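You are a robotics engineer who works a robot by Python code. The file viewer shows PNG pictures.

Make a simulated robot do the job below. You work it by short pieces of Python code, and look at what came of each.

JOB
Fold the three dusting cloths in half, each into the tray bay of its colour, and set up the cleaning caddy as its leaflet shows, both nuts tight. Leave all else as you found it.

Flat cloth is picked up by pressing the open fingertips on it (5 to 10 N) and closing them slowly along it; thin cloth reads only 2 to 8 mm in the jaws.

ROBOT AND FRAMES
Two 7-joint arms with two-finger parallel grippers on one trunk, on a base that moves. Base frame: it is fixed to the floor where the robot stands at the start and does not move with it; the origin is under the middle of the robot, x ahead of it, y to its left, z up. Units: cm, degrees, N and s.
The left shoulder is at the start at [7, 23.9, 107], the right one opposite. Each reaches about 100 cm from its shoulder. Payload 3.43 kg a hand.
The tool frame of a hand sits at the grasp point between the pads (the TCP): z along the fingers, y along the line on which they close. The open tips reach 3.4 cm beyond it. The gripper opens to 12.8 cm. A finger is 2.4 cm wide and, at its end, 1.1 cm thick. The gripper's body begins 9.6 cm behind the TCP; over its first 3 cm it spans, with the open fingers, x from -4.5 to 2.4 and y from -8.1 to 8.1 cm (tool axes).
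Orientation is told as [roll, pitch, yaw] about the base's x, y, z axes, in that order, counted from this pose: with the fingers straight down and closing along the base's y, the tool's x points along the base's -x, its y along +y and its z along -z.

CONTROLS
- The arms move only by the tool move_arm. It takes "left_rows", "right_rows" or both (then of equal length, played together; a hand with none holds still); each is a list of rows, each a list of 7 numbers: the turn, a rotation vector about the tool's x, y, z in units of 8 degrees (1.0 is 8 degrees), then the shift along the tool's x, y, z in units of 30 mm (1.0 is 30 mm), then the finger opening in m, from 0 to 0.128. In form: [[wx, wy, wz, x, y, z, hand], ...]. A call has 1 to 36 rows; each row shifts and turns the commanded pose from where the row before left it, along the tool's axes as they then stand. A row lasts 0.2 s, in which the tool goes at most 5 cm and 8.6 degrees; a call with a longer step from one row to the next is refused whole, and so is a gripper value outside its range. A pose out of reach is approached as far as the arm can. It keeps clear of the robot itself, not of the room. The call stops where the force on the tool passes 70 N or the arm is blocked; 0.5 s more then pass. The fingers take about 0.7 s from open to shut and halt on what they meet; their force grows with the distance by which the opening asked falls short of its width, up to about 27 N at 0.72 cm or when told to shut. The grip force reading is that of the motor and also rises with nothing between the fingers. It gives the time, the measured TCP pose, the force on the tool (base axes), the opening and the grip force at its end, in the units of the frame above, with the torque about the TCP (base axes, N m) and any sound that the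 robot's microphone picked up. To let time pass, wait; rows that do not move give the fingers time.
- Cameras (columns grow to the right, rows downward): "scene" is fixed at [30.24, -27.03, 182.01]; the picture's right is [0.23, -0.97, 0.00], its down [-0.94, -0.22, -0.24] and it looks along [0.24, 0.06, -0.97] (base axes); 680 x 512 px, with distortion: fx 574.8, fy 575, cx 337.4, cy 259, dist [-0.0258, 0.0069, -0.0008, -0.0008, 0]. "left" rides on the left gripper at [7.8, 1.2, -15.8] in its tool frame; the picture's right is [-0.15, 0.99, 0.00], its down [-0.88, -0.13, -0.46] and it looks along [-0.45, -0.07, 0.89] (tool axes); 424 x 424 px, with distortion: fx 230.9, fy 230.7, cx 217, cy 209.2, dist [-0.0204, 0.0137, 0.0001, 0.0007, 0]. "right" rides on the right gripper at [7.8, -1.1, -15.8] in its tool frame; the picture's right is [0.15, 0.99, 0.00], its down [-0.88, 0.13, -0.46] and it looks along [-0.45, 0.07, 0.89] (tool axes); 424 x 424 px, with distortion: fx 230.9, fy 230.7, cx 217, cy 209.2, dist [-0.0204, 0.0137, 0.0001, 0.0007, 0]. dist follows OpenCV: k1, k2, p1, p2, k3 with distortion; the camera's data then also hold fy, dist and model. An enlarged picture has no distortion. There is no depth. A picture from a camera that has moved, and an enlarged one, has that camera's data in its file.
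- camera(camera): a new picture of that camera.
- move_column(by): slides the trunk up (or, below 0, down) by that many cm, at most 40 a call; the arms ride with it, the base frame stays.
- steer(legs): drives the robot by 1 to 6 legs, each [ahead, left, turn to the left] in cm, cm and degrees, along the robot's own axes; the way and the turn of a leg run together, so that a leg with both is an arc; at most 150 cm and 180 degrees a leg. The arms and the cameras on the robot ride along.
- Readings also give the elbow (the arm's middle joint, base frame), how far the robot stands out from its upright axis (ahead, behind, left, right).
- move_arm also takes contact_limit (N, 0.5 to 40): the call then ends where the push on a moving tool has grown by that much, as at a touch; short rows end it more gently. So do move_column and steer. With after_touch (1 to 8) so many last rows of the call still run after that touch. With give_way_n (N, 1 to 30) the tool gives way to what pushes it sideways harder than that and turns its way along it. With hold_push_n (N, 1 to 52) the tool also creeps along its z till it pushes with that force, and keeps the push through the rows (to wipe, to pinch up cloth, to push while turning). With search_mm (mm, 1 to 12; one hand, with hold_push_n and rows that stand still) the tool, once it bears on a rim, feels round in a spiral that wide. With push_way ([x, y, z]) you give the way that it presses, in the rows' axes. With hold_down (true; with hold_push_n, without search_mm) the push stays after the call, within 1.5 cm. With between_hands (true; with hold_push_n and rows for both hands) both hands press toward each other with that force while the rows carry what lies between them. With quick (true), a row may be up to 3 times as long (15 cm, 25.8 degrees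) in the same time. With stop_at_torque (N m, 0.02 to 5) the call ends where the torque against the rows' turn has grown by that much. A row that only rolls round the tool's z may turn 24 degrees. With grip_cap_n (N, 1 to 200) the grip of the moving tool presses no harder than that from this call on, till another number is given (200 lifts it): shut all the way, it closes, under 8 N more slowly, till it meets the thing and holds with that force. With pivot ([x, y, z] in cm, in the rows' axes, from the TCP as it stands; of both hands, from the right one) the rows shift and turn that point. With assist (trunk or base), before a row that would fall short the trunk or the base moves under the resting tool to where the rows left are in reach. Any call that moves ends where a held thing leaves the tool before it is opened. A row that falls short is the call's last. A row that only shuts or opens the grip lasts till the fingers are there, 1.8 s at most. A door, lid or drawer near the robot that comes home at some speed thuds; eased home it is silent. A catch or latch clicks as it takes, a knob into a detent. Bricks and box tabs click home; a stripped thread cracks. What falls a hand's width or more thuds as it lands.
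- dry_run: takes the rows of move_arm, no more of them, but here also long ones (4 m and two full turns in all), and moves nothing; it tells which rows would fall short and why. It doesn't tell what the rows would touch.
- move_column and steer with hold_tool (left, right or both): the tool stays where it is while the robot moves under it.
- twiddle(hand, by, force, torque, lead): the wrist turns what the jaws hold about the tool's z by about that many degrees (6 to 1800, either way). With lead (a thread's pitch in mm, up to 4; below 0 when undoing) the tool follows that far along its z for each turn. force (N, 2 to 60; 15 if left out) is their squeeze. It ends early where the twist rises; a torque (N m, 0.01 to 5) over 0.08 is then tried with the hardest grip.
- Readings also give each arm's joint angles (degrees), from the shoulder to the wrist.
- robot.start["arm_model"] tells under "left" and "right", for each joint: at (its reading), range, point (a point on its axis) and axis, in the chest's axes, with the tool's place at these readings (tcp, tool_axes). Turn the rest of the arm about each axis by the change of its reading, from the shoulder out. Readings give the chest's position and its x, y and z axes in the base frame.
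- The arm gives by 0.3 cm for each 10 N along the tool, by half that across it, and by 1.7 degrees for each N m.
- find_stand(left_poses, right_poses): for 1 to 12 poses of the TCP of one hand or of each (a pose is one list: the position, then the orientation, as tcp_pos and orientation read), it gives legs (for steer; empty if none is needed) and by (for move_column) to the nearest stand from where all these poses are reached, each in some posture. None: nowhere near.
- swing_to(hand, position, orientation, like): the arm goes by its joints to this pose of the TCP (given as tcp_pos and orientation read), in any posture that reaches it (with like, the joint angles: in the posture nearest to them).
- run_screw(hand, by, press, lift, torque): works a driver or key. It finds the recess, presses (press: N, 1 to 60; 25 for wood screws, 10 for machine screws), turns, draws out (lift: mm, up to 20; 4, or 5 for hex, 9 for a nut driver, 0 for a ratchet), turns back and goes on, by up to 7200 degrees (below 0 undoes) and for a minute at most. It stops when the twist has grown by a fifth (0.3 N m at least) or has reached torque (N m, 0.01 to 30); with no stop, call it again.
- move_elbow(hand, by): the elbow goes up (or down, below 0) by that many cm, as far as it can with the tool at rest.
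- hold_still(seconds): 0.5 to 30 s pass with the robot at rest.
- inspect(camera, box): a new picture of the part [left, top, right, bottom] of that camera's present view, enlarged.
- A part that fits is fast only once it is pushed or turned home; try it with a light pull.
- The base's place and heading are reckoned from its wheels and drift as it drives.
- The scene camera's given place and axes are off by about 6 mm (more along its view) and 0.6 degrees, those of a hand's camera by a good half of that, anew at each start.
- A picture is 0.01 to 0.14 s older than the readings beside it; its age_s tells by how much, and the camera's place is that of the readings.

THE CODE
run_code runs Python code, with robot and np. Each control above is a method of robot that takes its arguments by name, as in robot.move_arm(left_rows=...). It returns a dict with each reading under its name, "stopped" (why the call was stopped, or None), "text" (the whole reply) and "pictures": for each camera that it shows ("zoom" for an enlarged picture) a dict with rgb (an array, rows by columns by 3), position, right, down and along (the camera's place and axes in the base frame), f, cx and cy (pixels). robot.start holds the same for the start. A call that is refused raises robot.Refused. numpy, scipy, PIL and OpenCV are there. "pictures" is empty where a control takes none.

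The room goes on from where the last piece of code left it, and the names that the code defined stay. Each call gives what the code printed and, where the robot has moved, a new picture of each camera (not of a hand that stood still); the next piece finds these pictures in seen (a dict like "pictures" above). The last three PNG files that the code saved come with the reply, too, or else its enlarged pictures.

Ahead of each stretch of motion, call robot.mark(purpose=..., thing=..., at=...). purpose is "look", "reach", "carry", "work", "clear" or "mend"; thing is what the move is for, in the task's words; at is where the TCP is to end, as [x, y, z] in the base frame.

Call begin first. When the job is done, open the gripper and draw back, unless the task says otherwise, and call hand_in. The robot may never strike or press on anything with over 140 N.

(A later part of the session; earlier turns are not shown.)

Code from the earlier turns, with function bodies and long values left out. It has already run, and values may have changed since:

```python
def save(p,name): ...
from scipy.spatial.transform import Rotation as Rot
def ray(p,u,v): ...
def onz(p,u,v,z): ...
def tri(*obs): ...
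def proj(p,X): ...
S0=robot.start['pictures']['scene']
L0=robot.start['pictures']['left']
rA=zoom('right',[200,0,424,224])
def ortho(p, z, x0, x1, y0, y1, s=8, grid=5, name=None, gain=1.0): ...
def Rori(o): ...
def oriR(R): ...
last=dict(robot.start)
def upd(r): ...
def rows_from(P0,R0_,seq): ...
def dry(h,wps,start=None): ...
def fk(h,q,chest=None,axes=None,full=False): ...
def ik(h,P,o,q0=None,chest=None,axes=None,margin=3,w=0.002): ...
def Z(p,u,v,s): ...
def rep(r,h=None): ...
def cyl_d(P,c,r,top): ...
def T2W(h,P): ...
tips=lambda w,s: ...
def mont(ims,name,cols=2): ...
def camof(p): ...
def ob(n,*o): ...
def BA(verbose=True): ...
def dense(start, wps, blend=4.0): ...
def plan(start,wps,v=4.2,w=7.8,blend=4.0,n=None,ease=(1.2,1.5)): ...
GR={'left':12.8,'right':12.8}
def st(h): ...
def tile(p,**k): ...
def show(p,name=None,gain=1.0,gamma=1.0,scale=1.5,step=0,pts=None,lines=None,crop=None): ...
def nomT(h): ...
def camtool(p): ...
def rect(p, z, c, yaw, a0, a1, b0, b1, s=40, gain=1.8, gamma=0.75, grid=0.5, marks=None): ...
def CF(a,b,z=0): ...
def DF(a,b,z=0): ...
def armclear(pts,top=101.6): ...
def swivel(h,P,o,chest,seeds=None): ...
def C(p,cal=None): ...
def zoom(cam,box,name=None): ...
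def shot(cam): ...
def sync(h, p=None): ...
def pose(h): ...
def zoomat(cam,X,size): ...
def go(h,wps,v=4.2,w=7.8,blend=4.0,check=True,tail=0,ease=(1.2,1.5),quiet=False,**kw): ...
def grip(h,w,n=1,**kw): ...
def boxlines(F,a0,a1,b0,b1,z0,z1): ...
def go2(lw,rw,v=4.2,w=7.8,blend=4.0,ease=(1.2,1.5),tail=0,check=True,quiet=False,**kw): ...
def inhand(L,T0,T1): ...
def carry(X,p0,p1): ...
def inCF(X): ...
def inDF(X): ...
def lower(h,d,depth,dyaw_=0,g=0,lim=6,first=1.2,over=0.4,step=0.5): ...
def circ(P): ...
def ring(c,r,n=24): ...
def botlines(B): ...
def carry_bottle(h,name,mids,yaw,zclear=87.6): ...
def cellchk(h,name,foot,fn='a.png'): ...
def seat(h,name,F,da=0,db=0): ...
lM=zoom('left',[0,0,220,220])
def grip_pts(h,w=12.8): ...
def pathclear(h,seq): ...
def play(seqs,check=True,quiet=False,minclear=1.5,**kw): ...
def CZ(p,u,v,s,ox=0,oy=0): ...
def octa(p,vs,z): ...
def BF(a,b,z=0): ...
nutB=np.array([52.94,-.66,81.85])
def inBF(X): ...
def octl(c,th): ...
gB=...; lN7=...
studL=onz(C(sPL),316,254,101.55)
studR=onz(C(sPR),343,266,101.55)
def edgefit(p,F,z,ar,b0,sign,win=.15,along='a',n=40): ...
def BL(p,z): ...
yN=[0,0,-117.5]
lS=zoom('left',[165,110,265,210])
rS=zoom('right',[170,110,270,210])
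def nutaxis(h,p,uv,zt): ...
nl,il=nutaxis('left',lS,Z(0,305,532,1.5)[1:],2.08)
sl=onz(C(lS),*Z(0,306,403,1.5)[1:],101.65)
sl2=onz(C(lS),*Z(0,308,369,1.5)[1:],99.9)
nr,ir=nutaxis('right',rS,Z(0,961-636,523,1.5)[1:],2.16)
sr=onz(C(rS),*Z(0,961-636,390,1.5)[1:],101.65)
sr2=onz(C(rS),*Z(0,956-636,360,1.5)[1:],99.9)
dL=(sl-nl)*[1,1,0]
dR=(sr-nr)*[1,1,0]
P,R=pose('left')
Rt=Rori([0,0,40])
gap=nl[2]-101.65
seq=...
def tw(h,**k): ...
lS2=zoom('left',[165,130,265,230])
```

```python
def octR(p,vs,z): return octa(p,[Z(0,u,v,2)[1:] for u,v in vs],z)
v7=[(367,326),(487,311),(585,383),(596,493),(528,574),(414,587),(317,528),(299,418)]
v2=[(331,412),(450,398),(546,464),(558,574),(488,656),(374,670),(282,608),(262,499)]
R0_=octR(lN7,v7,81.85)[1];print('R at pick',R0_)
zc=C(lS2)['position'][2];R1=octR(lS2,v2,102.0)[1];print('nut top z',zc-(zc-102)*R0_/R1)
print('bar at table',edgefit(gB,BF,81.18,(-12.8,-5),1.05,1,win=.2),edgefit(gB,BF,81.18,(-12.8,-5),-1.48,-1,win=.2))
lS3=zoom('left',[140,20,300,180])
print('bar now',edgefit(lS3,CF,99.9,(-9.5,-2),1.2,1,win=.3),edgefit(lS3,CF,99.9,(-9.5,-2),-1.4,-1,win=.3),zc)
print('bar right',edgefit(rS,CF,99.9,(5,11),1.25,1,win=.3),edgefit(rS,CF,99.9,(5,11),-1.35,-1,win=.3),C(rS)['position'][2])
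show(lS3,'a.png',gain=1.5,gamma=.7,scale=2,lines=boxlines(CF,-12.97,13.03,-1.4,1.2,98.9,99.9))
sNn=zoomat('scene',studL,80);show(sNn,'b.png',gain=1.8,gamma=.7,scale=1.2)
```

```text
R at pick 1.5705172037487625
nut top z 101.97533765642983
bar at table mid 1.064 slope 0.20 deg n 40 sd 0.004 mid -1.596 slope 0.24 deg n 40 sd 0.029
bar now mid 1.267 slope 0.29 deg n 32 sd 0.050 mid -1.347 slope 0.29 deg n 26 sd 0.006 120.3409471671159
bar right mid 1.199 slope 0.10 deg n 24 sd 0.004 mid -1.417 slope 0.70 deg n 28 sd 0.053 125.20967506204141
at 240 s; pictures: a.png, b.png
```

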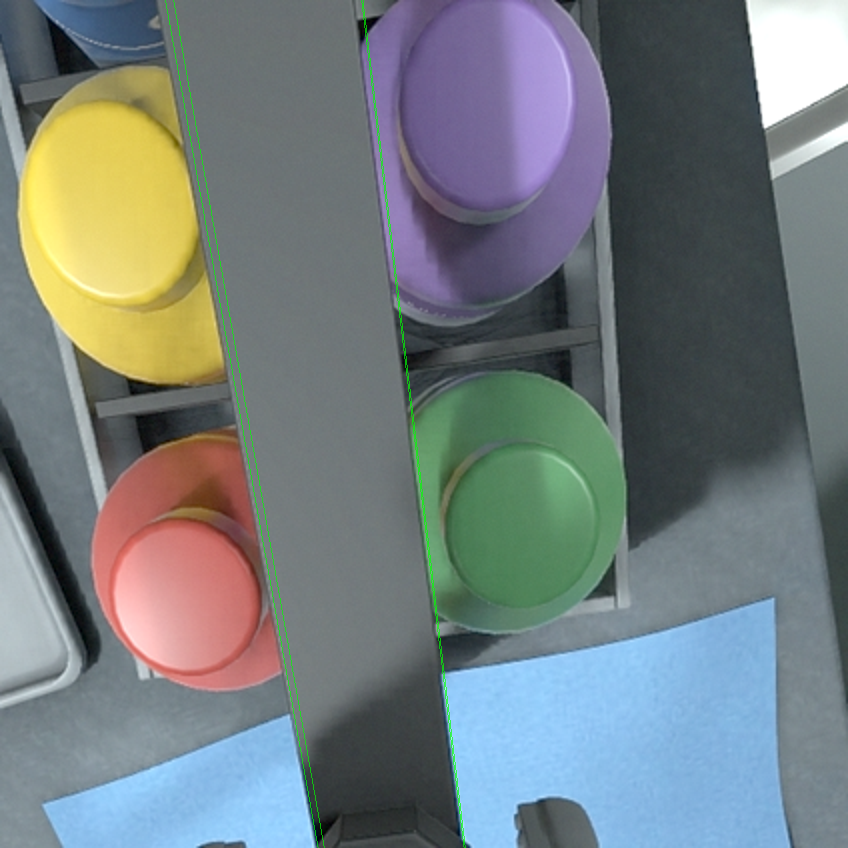

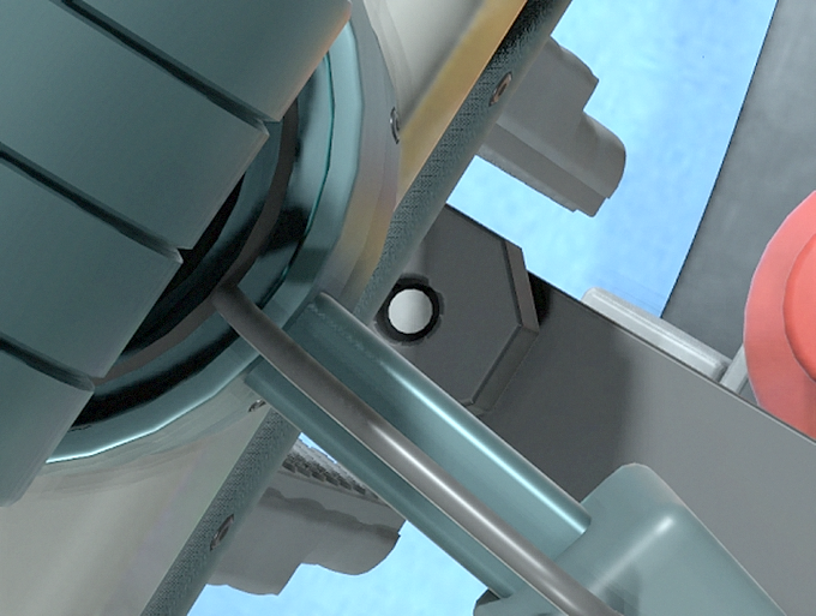

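```python
rS=zoom('right',[170,110,270,210]);sync('right')
show(rS,'b.png',gain=2,gamma=.7,scale=1.5,pts=studR)
P,R=pose('right');Rt=Rori([0,0,-117.5]);gap=nr[2]-101.65
robot.mark(purpose='carry',thing='second nut',at=list(P+dR-[0,0,gap+1]))
```

```text
at 240 s; pictures: b.png
```

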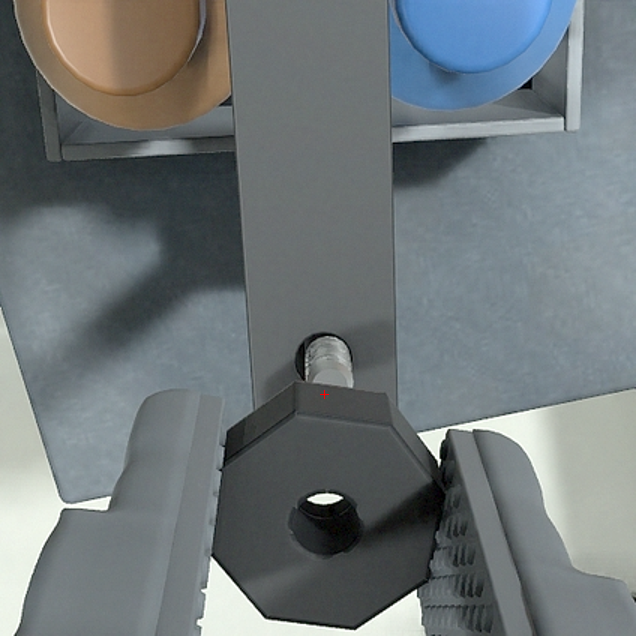

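```python
nr,ir=nutaxis('right',rS,Z(0,325,523,1.5)[1:],2.16);sr=onz(C(rS),*Z(0,331,388,1.5)[1:],101.72)
dR=(sr-nr)*[1,1,0];gap=nr[2]-101.72;print(dR,gap)
seq=[(P+dR*k-[0,0,z],Rt,0) for k,z in[(.5,.4),(1,.9),(1,1.4),(1,1.9),(1,2.4),(1,2.9),(1,3.4),(1,3.8),(1,4.1),(1,4.35),(1,4.6),(1,4.8),(1,5.0),(1,5.2),(1,5.4),(1,5.6),(1,5.8),(1,6.0)]]
r=play({'right':seq},contact_limit=4,minclear=None);print('gap',gap,'down',P[2]-pose('right')[0][2])
rS2=zoom('right',[170,130,270,230]);show(rS2,'a.png',gain=2,gamma=.7,scale=2)
```

```text
[ 0.16 -0.17 -0.  ] 4.238145610470383
right rows 18 t=243.7 stop=stopped in row 17 (right hand): the force on the tool changed by as much as was asked; the commanded pose now lies on the row's line, as far along as the tool got pos [ 26.85 -31.07 104.41] ori [   0.08    0.43 -117.71] err [0.06 0.04 0.61]
   F [1.0, 3.8, 0.8] T [0.13, -0.02, -0.03] w 2.88 gf 26.3 elbow [8.48, -56.88, 116.73] q [123.9, 82.4, -91.3, 138.7, -62.1, 106.9, -1.6] clr 20.7
   {'stopped in row 17 (right hand)': "the force on the tool changed by as much as was asked; the commanded pose now lies on the row's line, as far along as the tool got"}
gap 4.238145610470383 down 5.390665649441317
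at 244 s; pictures: scene, right, a.png
```

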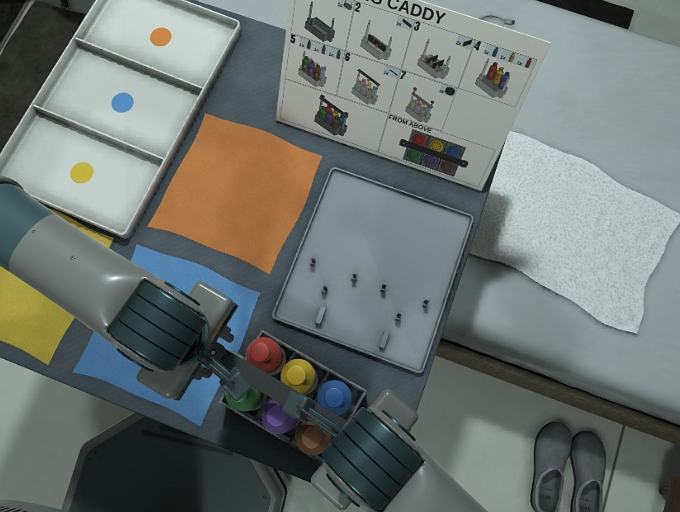

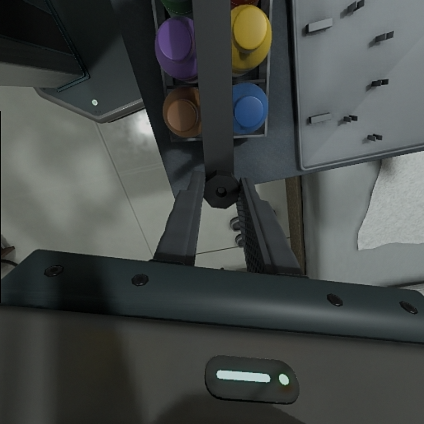

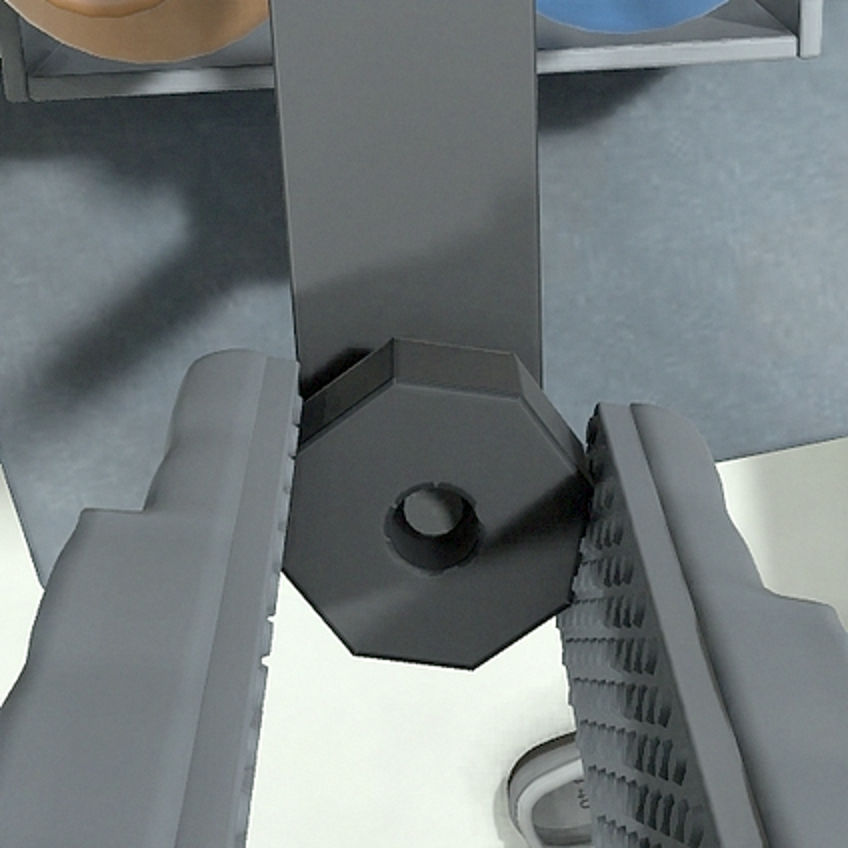

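```python
robot.mark(purpose='work',thing='first nut',at=list(pose('left')[0]))
r=grip('left',0.0)
y0=oriR(pose('left')[1])[2]
r=robot.move_arm(left_rows=[[0,0,1.5/8,0,0,0,0]]*24,stop_at_torque=0.7);rep(r);sync('left');sync('right')
print('turned',y0-oriR(pose('left')[1])[2])
lS2=zoom('left',[165,130,265,230]);show(lS2,'a.png',gain=1.8,gamma=.7,scale=2)
```

```text
left rows 1 t=244.6 stop=None pos [ 33.5   -8.92 104.26] ori [ 0.73 -0.08 73.35] err [0.01 0.05 0.  ]
   F [1.0, 0.1, 0.1] T [0.03, 0.17, 0.0] w 2.89 gf 27.0 elbow [40.98, 23.97, 123.47] q [105.0, -7.7, -78.9, 98.9, -73.3, 96.4, 2.2] clr 21.7
stopped=None t=251.9
 left pos [33.41, -8.64, 104.24] ori [0.6, 0.4, 37.8] F [-2.0, 0.5, 1.1] T [-0.03, -0.04, 0.23] w 3.08 gf 27.0
   q [104.5, -7.8, -78.3, 98.9, -73.6, 97.0, -33.2] elbow [41.4, 24.17, 123.24]
 right pos [26.79, -30.84, 104.46] ori [0.1, 0.4, -117.7] F [0.8, 4.6, 1.1] T [0.17, 0.03, 0.0] w 2.88 gf 27.6
   q [124.0, 82.4, -91.2, 138.7, -62.1, 106.9, -1.6] elbow [8.48, -56.88, 116.73]
 left joints allow a turn about the tool's z of: [140.0, -240.0]
 trunk travel left (down, up): [-59.9, 34.1]
 robot x, y, heading: [-6.23, 8.82, 0.1]
 chest position: [-6.01, 8.83, 111.83]
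turned 35.55788328847271
at 252 s; pictures: scene, left, a.png
```

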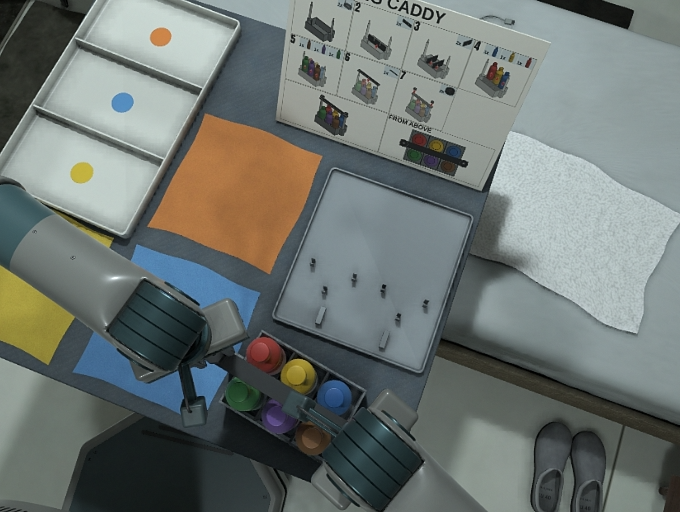

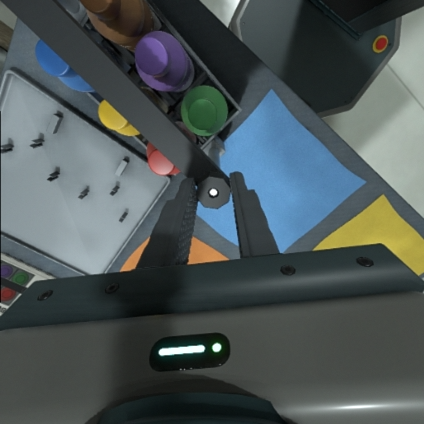

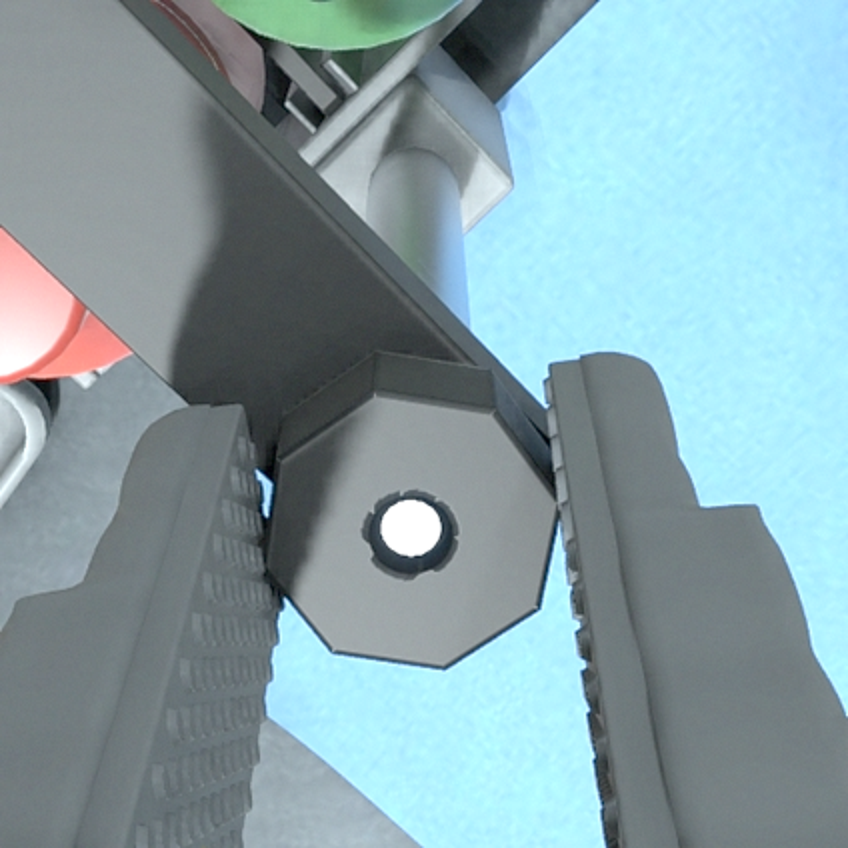

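```python
robot.mark(purpose='work',thing='second nut',at=list(pose('right')[0]-[0,0,.5]))
r=tw('right',by=1500,force=15,lead=1.25,torque=0.55)
rS2=zoom('right',[170,130,270,230]);show(rS2,'a.png',gain=2,gamma=.7,scale=2)
```

```text
clock: 307.9
right_tcp_pos: [26.8, -30.82, 103.84]
right_orientation: [-0.2, -0.3, -100.8]
right_ft_force: [1.1, -0.3, 0.3]
right_mean force: [-0.34, 0.93, -0.01]
right_torque: [0.01, 0.0, -0.02]
right_grip_width: 4.47
right_grasp_force: 0.0
right_joint angles: [77.8, 78.6, -41.2, 139.1, -62.0, 115.6, -13.3]
right_elbow: [11.86, -56.33, 111.74]
fingers rolled: 1121.0
strokes: 10
stopped: the twist at the wrist rose to the torque asked for
[ 26.87 -31.13 103.84] [  -0.22   -0.32 -100.72]
at 308 s; pictures: scene, right, a.png
```

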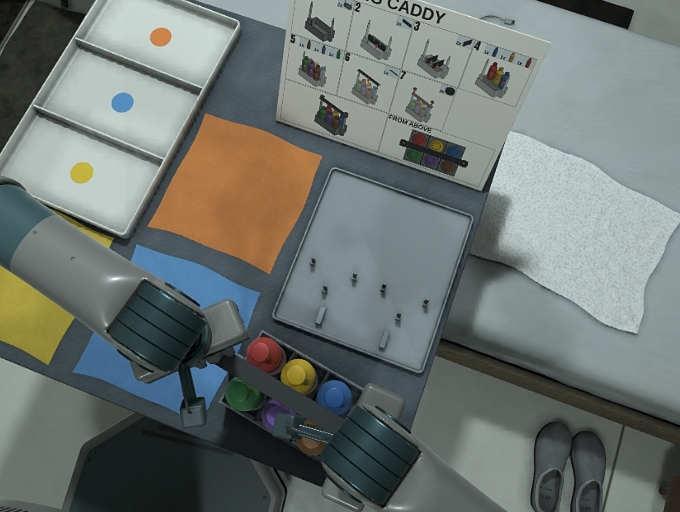

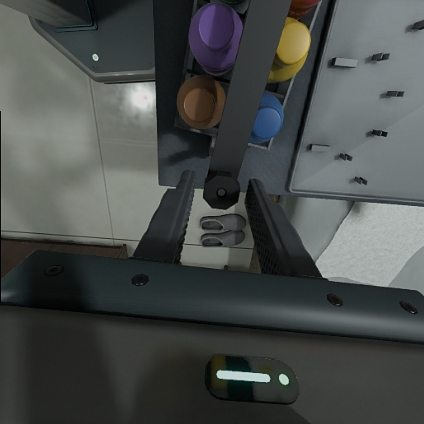

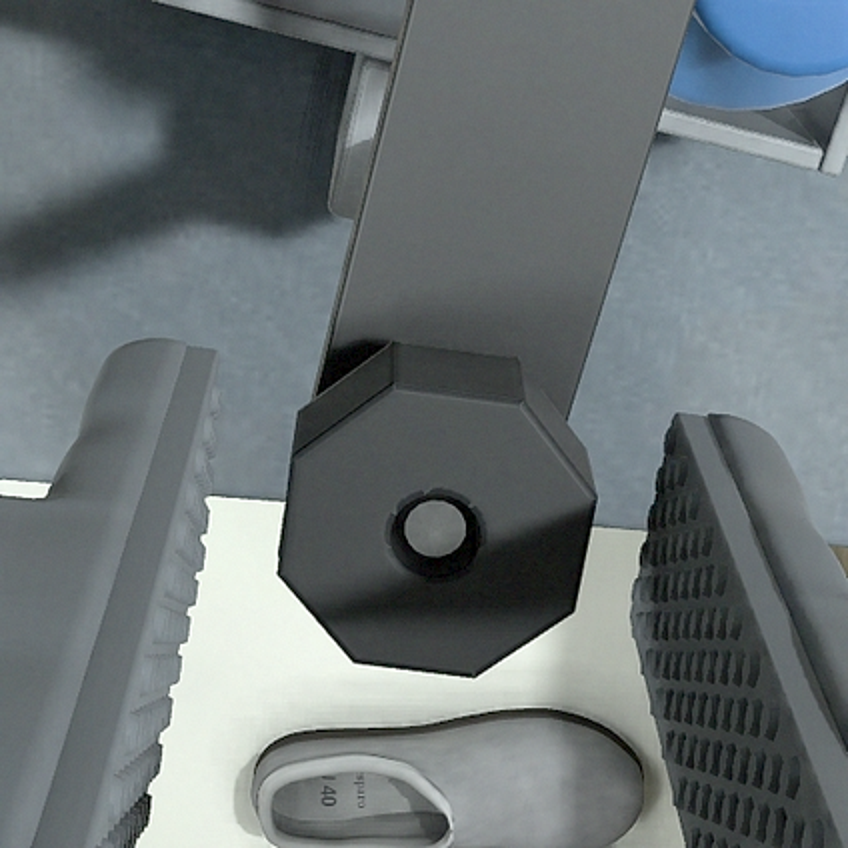

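```python
sT=zoom('scene',[0,0,330,248]);sT2=zoom('scene',[0,100,260,296])
ortho(C(sT),80.2,45,105,-18,50,s=15,name='a.png',gain=1.1)
show(sT,'b.png',gain=1.0,scale=1.5,step=50)
Lc=shot('left');ortho(C(lM),80.1,15,55,-15,30,s=15,name='c.png',gain=1.2)
```

```text
at 308 s; pictures: a.png, b.png, c.png
```

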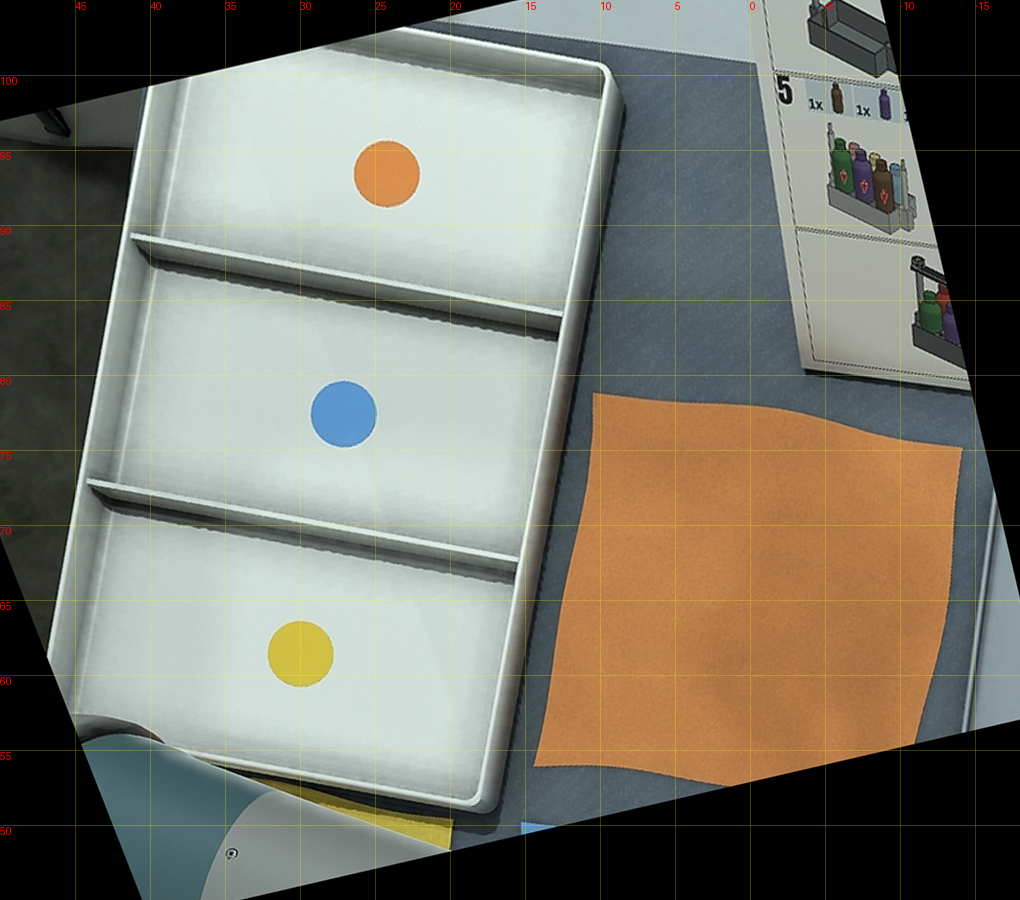

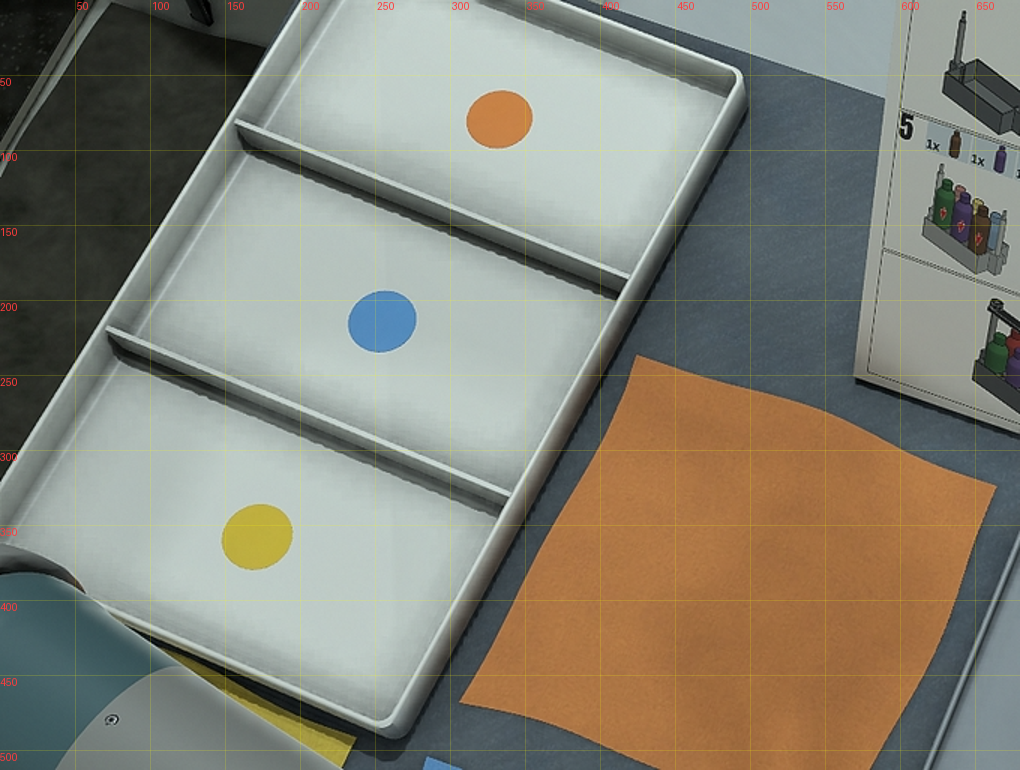

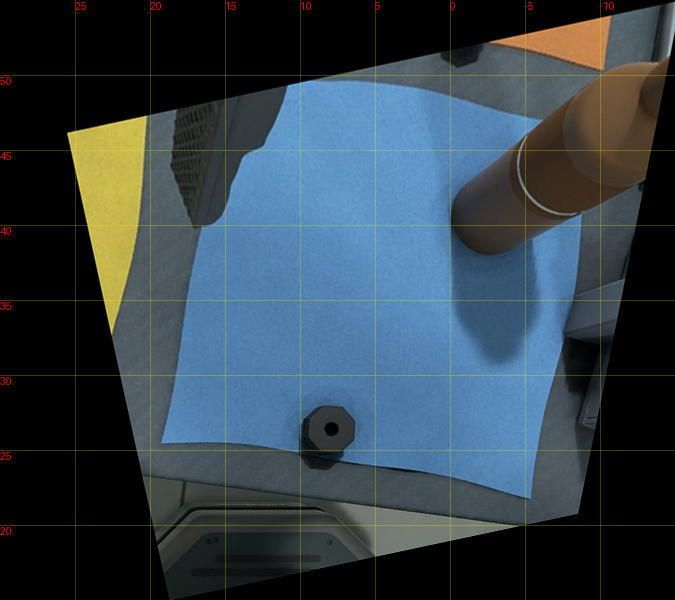

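```python
for z in(0,5,10):
    print(z,[onz(C(rA),u,v,z) for u,v in[(78,102),(103,110),(38,258),(50,220),(72,225)]])
print('table corner',onz(C(S0),386,508,80),onz(C(S0),500,120,80),onz(C(S0),0,358,80))
Lc=shot('left');Rc_=shot('right')
a1=zoom('left',[200,0,424,224]);show(a1,'a.png',gain=1.6,gamma=.7,scale=2)
a2=zoom('right',[0,0,260,260]);show(a2,'b.png',gain=1.6,gamma=.7,scale=2)
a3=zoom('scene',[30,380,330,512]);show(a3,'c.png',gain=2,gamma=.7,scale=1.5)
```

```text
0 [array([ 17.77, -37.14,   0.  ]), array([ 18.48, -30.96,   0.  ]), array([ 54.31, -41.22,   0.  ]), array([ 44.28, -39.52,   0.  ]), array([ 44.67, -33.55,   0.  ])]
5 [array([ 18.41, -37.48,   5.  ]), array([ 19.09, -31.56,   5.  ]), array([ 53.46, -41.39,   5.  ]), array([ 43.84, -39.77,   5.  ]), array([ 44.21, -34.04,   5.  ])]
10 [array([ 19.05, -37.83,  10.  ]), array([ 19.71, -32.15,  10.  ]), array([ 52.61, -41.57,  10.  ]), array([ 43.4 , -40.01,  10.  ]), array([ 43.76, -34.53,  10.  ])]
table corner [ 16.   -39.04  80.  ] [ 90.66 -46.47  80.  ] [24.74 32.55 80.  ]
at 308 s; pictures: a.png, b.png, c.png
```

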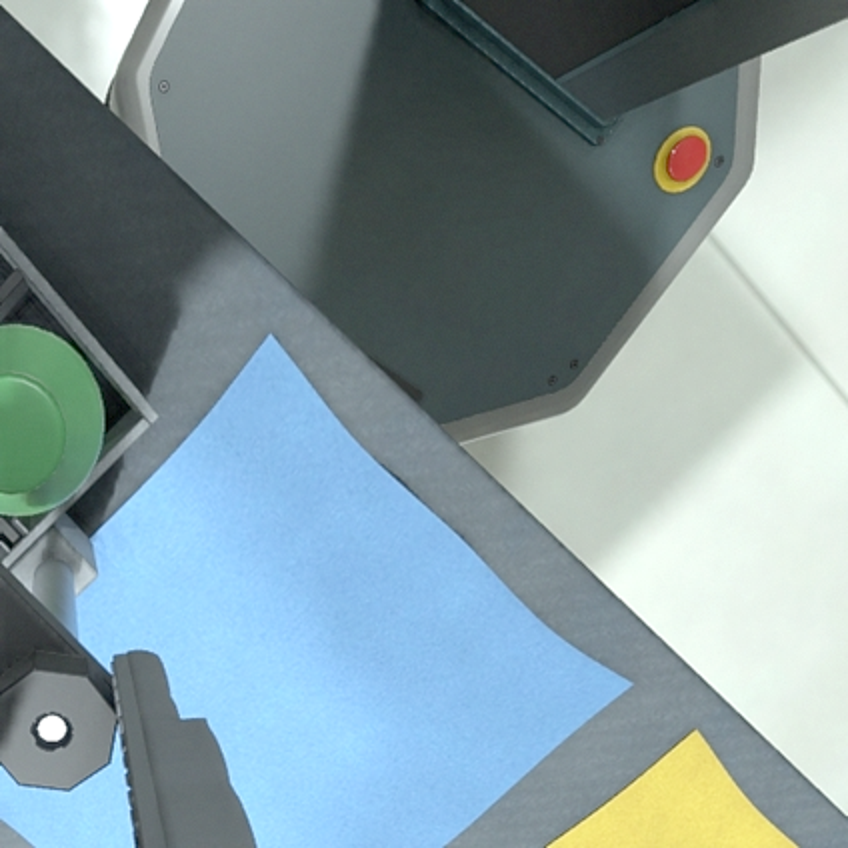

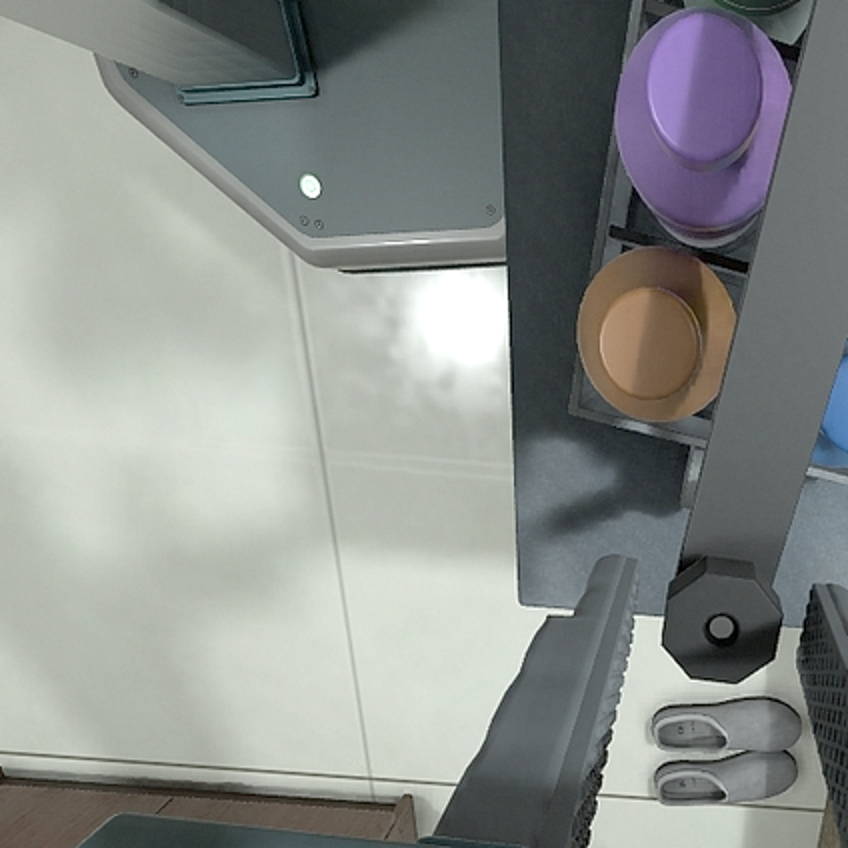

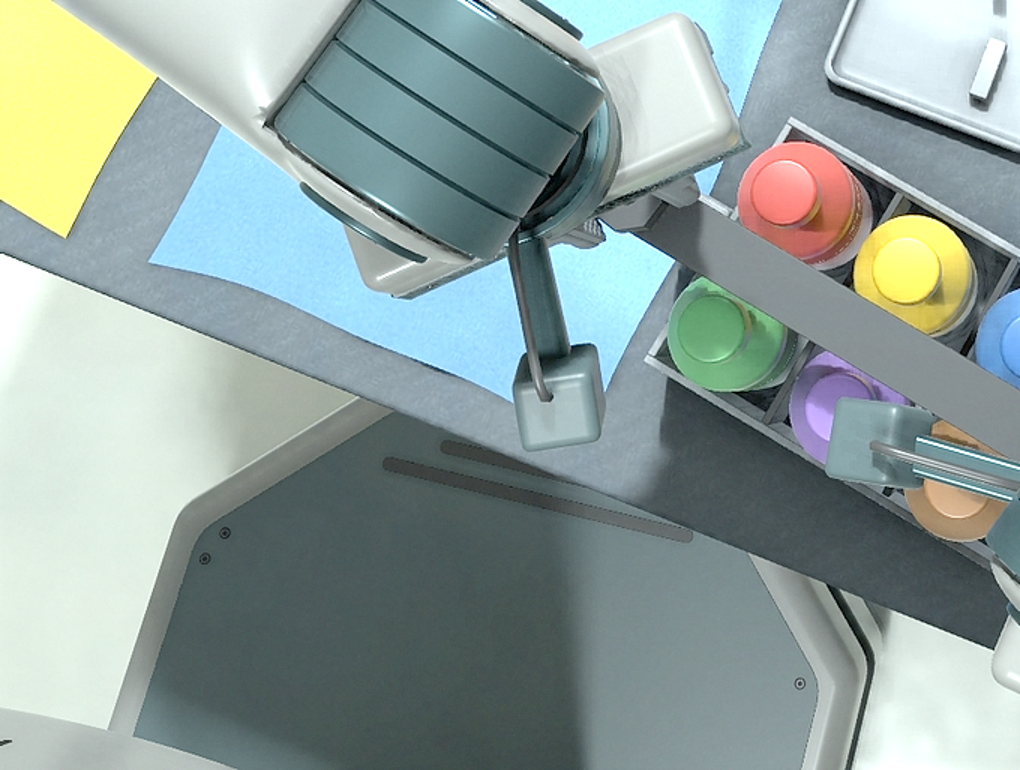

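```python
def track(h,seq,q0=None,chest=None):
    q=np.array(last[h+'_joint angles'] if q0 is None else q0,float);out=[]
    for p,R,g in seq:
        q,e,el=ik(h,p,oriR(R),q0=q,chest=chest,margin=1,w=0.001);out.append((q,e,fk(h,q,chest,full=True)[2]))
    return out
s0=(np.array([31,-17,102.7]),Rori([0,0,-107]),4)
sq=plan(s0,[(s0[0]+[0,0,4.5],s0[1],4.3,2),([45,-12,106],[0,0,-113],4.6,5),(nutB+[0,0,11],yN,4.7,4),(nutB+[0,0,4.5],yN,4.6)])
print(track('right',sq,q0=[119.7,57.5,-94.5,140.2,-63.9,91.7,9.2])[-1][0])
# tray
cT=C(sT)
for nm,top,bot in[('div2 left',(236,122),(243,143)),('div1 left',(107,328),(119,350))]:
    B_=onz(cT,*Z(0,*bot,1.5)[1:],80.3);o,d=ray(cT,*Z(0,*top,1.5)[1:]);t=((B_[:2]-o[:2])@d[:2])/(d[:2]@d[:2]);print(nm,B_,o+t*d)
print('dot',tri((cT,*Z(0,257,537,1.5)[1:]),(C(L0),*[421,177])))
dots={k:onz(cT,*Z(0,*uv,1.5)[1:],80.3) for k,uv in{'yellow':(257,537),'blue':(382,321),'orange':(499,119)}.items()};print(dots)
d=dots['orange']-dots['yellow'];tyaw=np.degrees(np.arctan2(d[1],d[0]));print(tyaw,np.linalg.norm(d)/2)
tc=dots['blue']
mont([rect(sT,80.3,tc,tyaw,-17,17,-27,27,s=17,grid=2,gain=1.1,gamma=1),rect(sT,83.0,tc,tyaw,-17,17,-27,27,s=17,grid=2,gain=1.1,gamma=1)],'a.png')
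L_=dict(lM);L_.update(f=230.9,fy=230.7,cx=217,cy=209.2,dist=L0['dist'])
print('table corner',onz(C(L_),391,149,80),'yellow',[onz(C(L_),u,v,80.1) for u,v in[(239,101),(377,159),(186,232)]])
```

```text
[  98.46   26.51 -104.86  101.18  -84.57   77.79   10.69]
div2 left [87.76 40.13 80.3 ] [88.08 39.86 82.19]
div1 left [71.57 42.78 80.3 ] [71.95 42.55 82.5 ]
dot (array([61.4 , 29.87, 80.3 ]), [0.06, 0.06])
{'yellow': array([61.34, 29.89, 80.3 ]), 'blue': array([77.35, 27.04, 80.3 ]), 'orange': array([93.35, 24.19, 80.3 ])}
-10.101259817187124 16.257498732215176
table corner [27.41 49.96 80.  ] yellow [array([25.76, 23.99, 80.1 ]), array([29.38, 48.51, 80.1 ]), array([50.22, 19.74, 80.1 ])]
at 308 s; pictures: a.png
```

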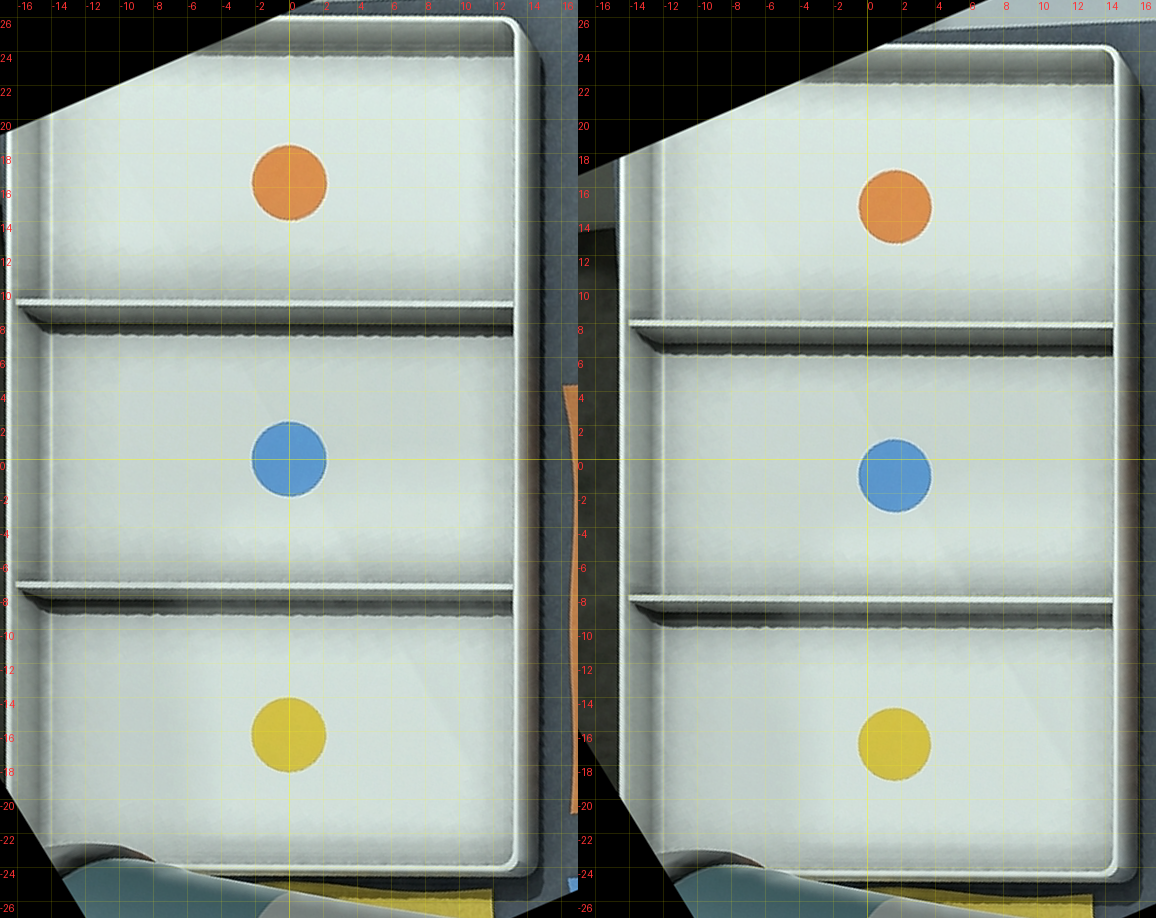

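```python
def TF(a,b,z=0):
    eb=np.array([np.cos(np.radians(tyaw)),np.sin(np.radians(tyaw))]);ea=np.array([eb[1],-eb[0]]);return np.r_[tc[:2]+a*ea+b*eb,z]
def inTF(X):
    X=np.atleast_2d(X);o=TF(0,0);return np.squeeze(np.c_[(X-o)@(TF(1,0)-o),(X-o)@(TF(0,1)-o),X[:,2]])
BAY={'yellow':-16.26,'blue':0,'orange':16.26}
def HR(h,yaw,tilt=0):
    return Rot.from_euler('z',yaw,degrees=True).as_matrix()@Rot.from_euler('y',-tilt,degrees=True).as_matrix()@Rori([0,0,90 if h=='left' else -90])
def tipw(h,T,yaw,tilt,g,bl=None):
    R=HR(h,yaw,tilt);w=(np.array(T,float)-R[:,2]*3.4,R,g)
    return w if bl is None else w+(bl,)
def foldpath(h,Q,cy,bay,tilt,half=11.1):
    s=-1 if h=='left' else 1;b0=BAY[bay]
    return [tipw(h,Q+[0,0,16.5],cy,0,0,3),tipw(h,TF(s*half,b0+6.7,96.6),tyaw,tilt,0,2),tipw(h,TF(s*half,b0+6.7,91.8),tyaw,tilt,0,1),tipw(h,TF(s*half,b0-4.8,81.2),tyaw,0,0)]
def sim(h,start,wps,q0,chest,label=''):
    sq=plan(start,wps,v=4.5,w=8);t=track(h,sq,q0,chest)
    print(label,h,'maxerr %.2f'%max(x[1] for x in t),'clear %.1f'%min(armclear(x[2],102.2) for x in t),'min elbow z %.0f'%min(x[2][3][2] for x in t),'q range',np.array([x[0] for x in t]).min(0).round(0),np.array([x[0] for x in t]).max(0).round(0))
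    return sq[-1],t[-1][0]
QY={'right':np.array([38.2,23.2,80.1]),'left':np.array([41.45,45.1,80.1])}
QB={'right':np.array([35.6,1.5,80.1]),'left':np.array([38.9,23.4,80.1])}
for base in([-3,18,120],[-2,18,124]):
    chs=np.array([base[0]+.3,base[1],base[2]]);sh=chs-np.array(last['chest position'])
    for h in('right','left'):
        P,R=pose(h);s,q=sim(h,(P+sh,R,4.5),[tipw(h,QY[h]+[0,0,24],-9,0,4.5),tipw(h,QY[h],-9,0,4.5)],last[h+'_joint angles'],chs,'to yellow')
        s,q=sim(h,s,foldpath(h,QY[h],-9,'yellow',0),q,chs,'fold yellow')
        s,q=sim(h,s,[(s[0]+[0,0,8],s[1],4),tipw(h,QB[h]+[0,0,8],-9,0,4.5),tipw(h,QB[h],-9,0,4.5)],q,chs,'to blue')
        s,q=sim(h,s,foldpath(h,QB[h],-9,'blue',20),q,chs,'fold blue')
```

```text
to yellow right maxerr 0.00 clear 2.1 min elbow z 106 q range [  71.    8.  -92.  116. -109.   94.  -11.] [ 91.  77. -47. 142. -62. 114.  31.]
fold yellow right maxerr 0.00 clear 3.0 min elbow z 107 q range [  72.    9.  -90.   71. -107.   91.  -19.] [ 87.  14. -78. 119. -90. 102.  29.]
to blue right maxerr 0.00 clear 0.2 min elbow z 107 q range [  66.   14.  -88.   93. -112.   92.   -1.] [ 79.  43. -82. 140. -99.  97.  16.]
fold blue right maxerr 0.00 clear 1.8 min elbow z 108 q range [  68.    4.  -87.   49. -112.   80.  -33.] [ 89.  43. -77. 142. -87. 101.  18.]
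to yellow left maxerr 0.00 clear 30.9 min elbow z 113 q range [  74.   -6.  -94.  100. -108.   82.  -32.] [104.  58. -79. 133. -72.  99. -17.]
fold yellow left maxerr 0.00 clear 49.6 min elbow z 113 q range [  76.   29.  -93.   72. -105.   83.  -57.] [ 91.  58. -85. 132. -86.  95. -24.]
to blue left maxerr 0.00 clear 27.7 min elbow z 109 q range [  75.   24.  -96.   98. -108.   84.  -43.] [ 85.  42. -89. 128. -94.  91.   4.]
fold blue left maxerr 0.00 clear 28.0 min elbow z 110 q range [  76.   17.  -95.   47. -106.   72.  -70.] [ 90.  30. -84. 129. -88.  95.   5.]
to yellow right maxerr 0.27 clear 4.6 min elbow z 108 q range [  69.    8.  -96.  115. -113.   90.  -11.] [ 90.  77. -47. 143. -62. 114.  32.]
fold yellow right maxerr 0.00 clear 5.5 min elbow z 109 q range [  70.    9.  -95.   73. -111.   87.  -18.] [ 85.  14. -82. 121. -94.  99.  30.]
to blue right maxerr 0.00 clear 0.9 min elbow z 109 q range [  64.   14.  -94.   93. -118.   88.   -0.] [  77.   43.  -86.  140. -102.   94.   16.]
fold blue right maxerr 0.00 clear 2.5 min elbow z 110 q range [  66.    5.  -93.   52. -116.   77.  -31.] [ 87.  43. -82. 143. -93.  97.  19.]
to yellow left maxerr 0.00 clear 34.6 min elbow z 115 q range [  71.   -6.  -97.  101. -113.   79.  -32.] [104.  58. -79. 134. -73.  97. -16.]
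fold yellow left maxerr 0.00 clear 49.6 min elbow z 115 q range [  72.   30.  -96.   75. -111.   79.  -56.] [ 88.  58. -88. 134. -91.  91. -23.]
to blue left maxerr 0.00 clear 27.7 min elbow z 110 q range [  71.   24.  -98.   98. -114.   80.  -42.] [ 82.  42. -91. 127. -98.  90.   5.]
fold blue left maxerr 0.00 clear 28.0 min elbow z 111 q range [  72.   19.  -97.   50. -112.   69.  -68.] [ 87.  31. -85. 130. -93.  94.   7.]
at 308 s; pictures: none, as the robot has not moved
```

```python
robot.mark(purpose='clear',thing='nuts',at=list(pose('left')[0]+[0,0,10]))
grip('left',4.5,quiet=True)
r=upd(robot.move_column(by=10));print(r['stopped']);sync('left');sync('right')
rT=zoom('right',[150,100,290,240]);lT=zoom('left',[150,100,290,240])
robot.mark(purpose='reach',thing='yellow cloth',at=list(QY['left']+[0,0,3.4]))
r=rep(robot.steer(legs=[[3.5,9.2,0]]));sync('left');sync('right')
rT2=zoom('right',[130,130,270,270]);lT2=zoom('left',[60,60,200,200])
mont([show(x,gain=2,gamma=.7,scale=1.2) for x in(lT,rT,lT2,rT2)],'a.png')
```

```text
None
stopped=None t=312.5
 left pos [36.9, 0.75, 114.26] ori [0.7, 0.2, 37.2] F [0.1, -0.5, 0.3] T [0.0, 0.02, -0.03] w 4.59 gf 0.0
   q [104.6, -7.7, -78.3, 99.0, -73.6, 97.1, -33.5] elbow [44.95, 33.52, 132.97]
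 right pos [30.29, -21.43, 113.86] ori [-0.3, -0.6, -100.6] F [0.5, -0.4, 0.0] T [0.04, 0.0, 0.05] w 4.47 gf 0.0
   q [78.2, 78.1, -41.4, 139.1, -61.8, 115.9, -13.0] elbow [15.45, -46.76, 121.94]
 trunk travel left (down, up): [-69.8, 24.2]
 robot x, y, heading: [-2.89, 18.7, 0.0]
 chest position: [-2.2, 18.09, 121.67]
at 313 s; pictures: scene, right, left, a.png
```

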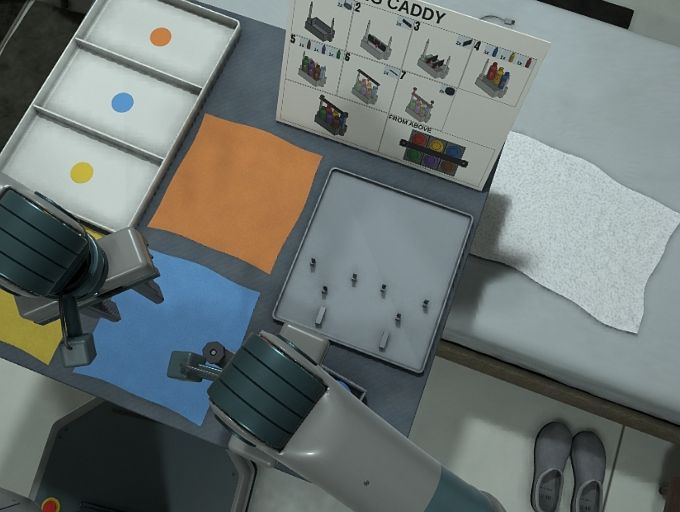

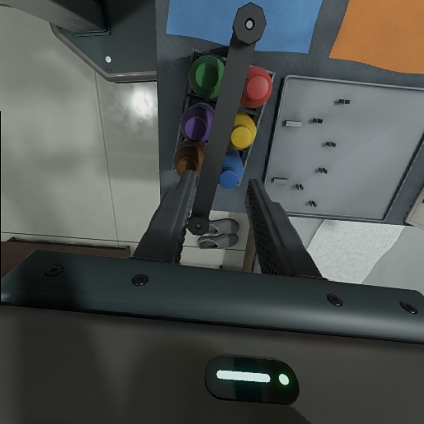

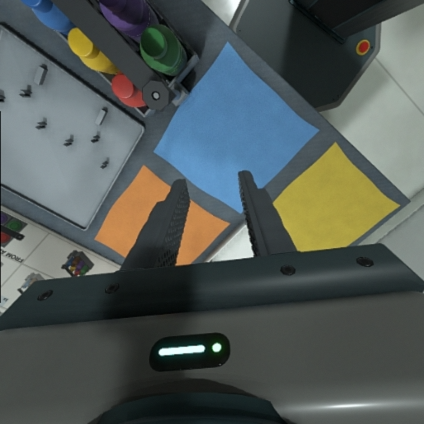

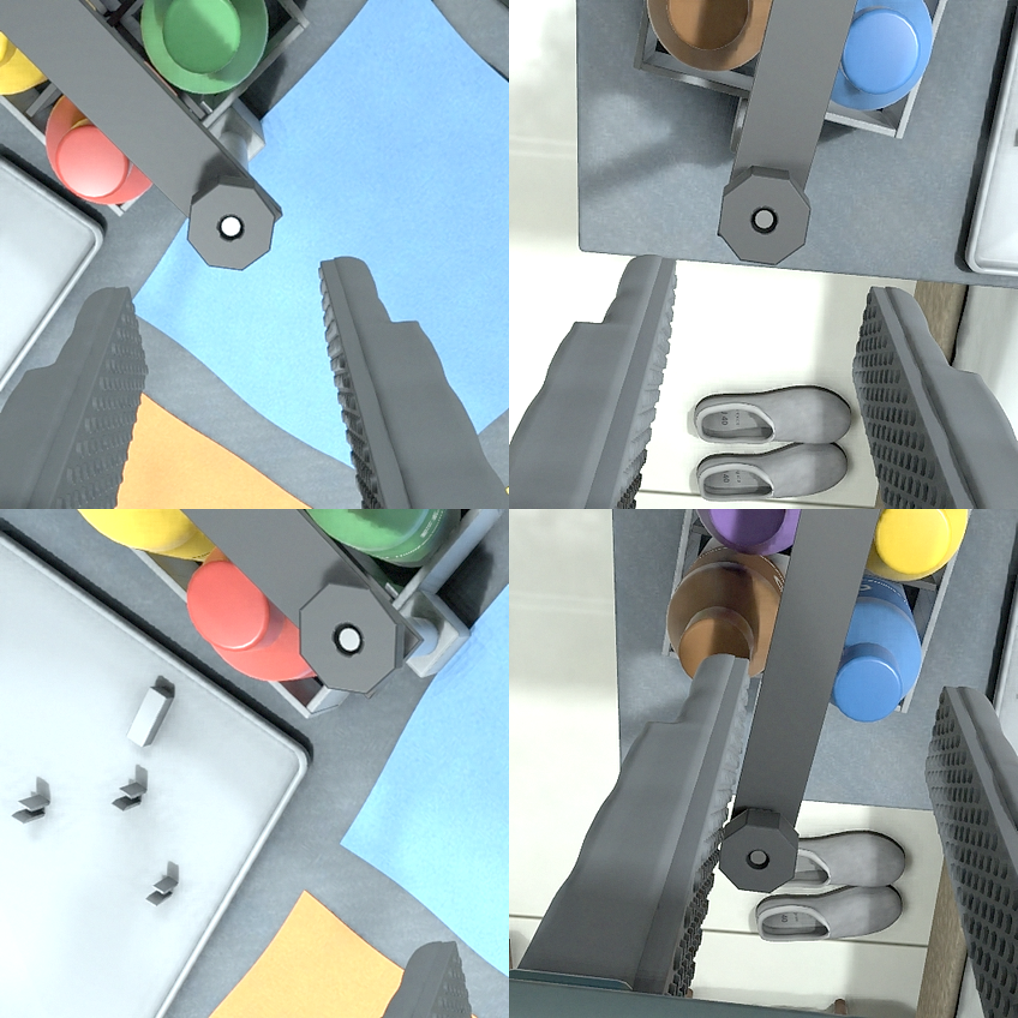

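```python
for uv,X in[((342,843-509),[46.58,-9.31]),((304,890-509),[50.3,-10.18])]: print(onz(C(lT2),*Z(0,*uv,1.2)[1:],80.08)[:2]-X)
lY=zoom('left',[240,100,424,284]);lBl=zoom('left',[135,30,335,230])
ortho(C(lY),80.1,22,58,16,52,s=24,grid=2,name='a.png',gain=1.2)
ortho(C(lBl),80.1,18,54,-13,23,s=24,grid=2,name='b.png',gain=1.2)
sBl=zoom('scene',[60,235,290,430]);ortho(C(sBl),80.1,18,54,-13,23,s=24,grid=2,name='c.png',gain=1.2)
```

```text
[-0.02  0.38]
[0.09 0.31]
at 313 s; pictures: a.png, b.png, c.png
```

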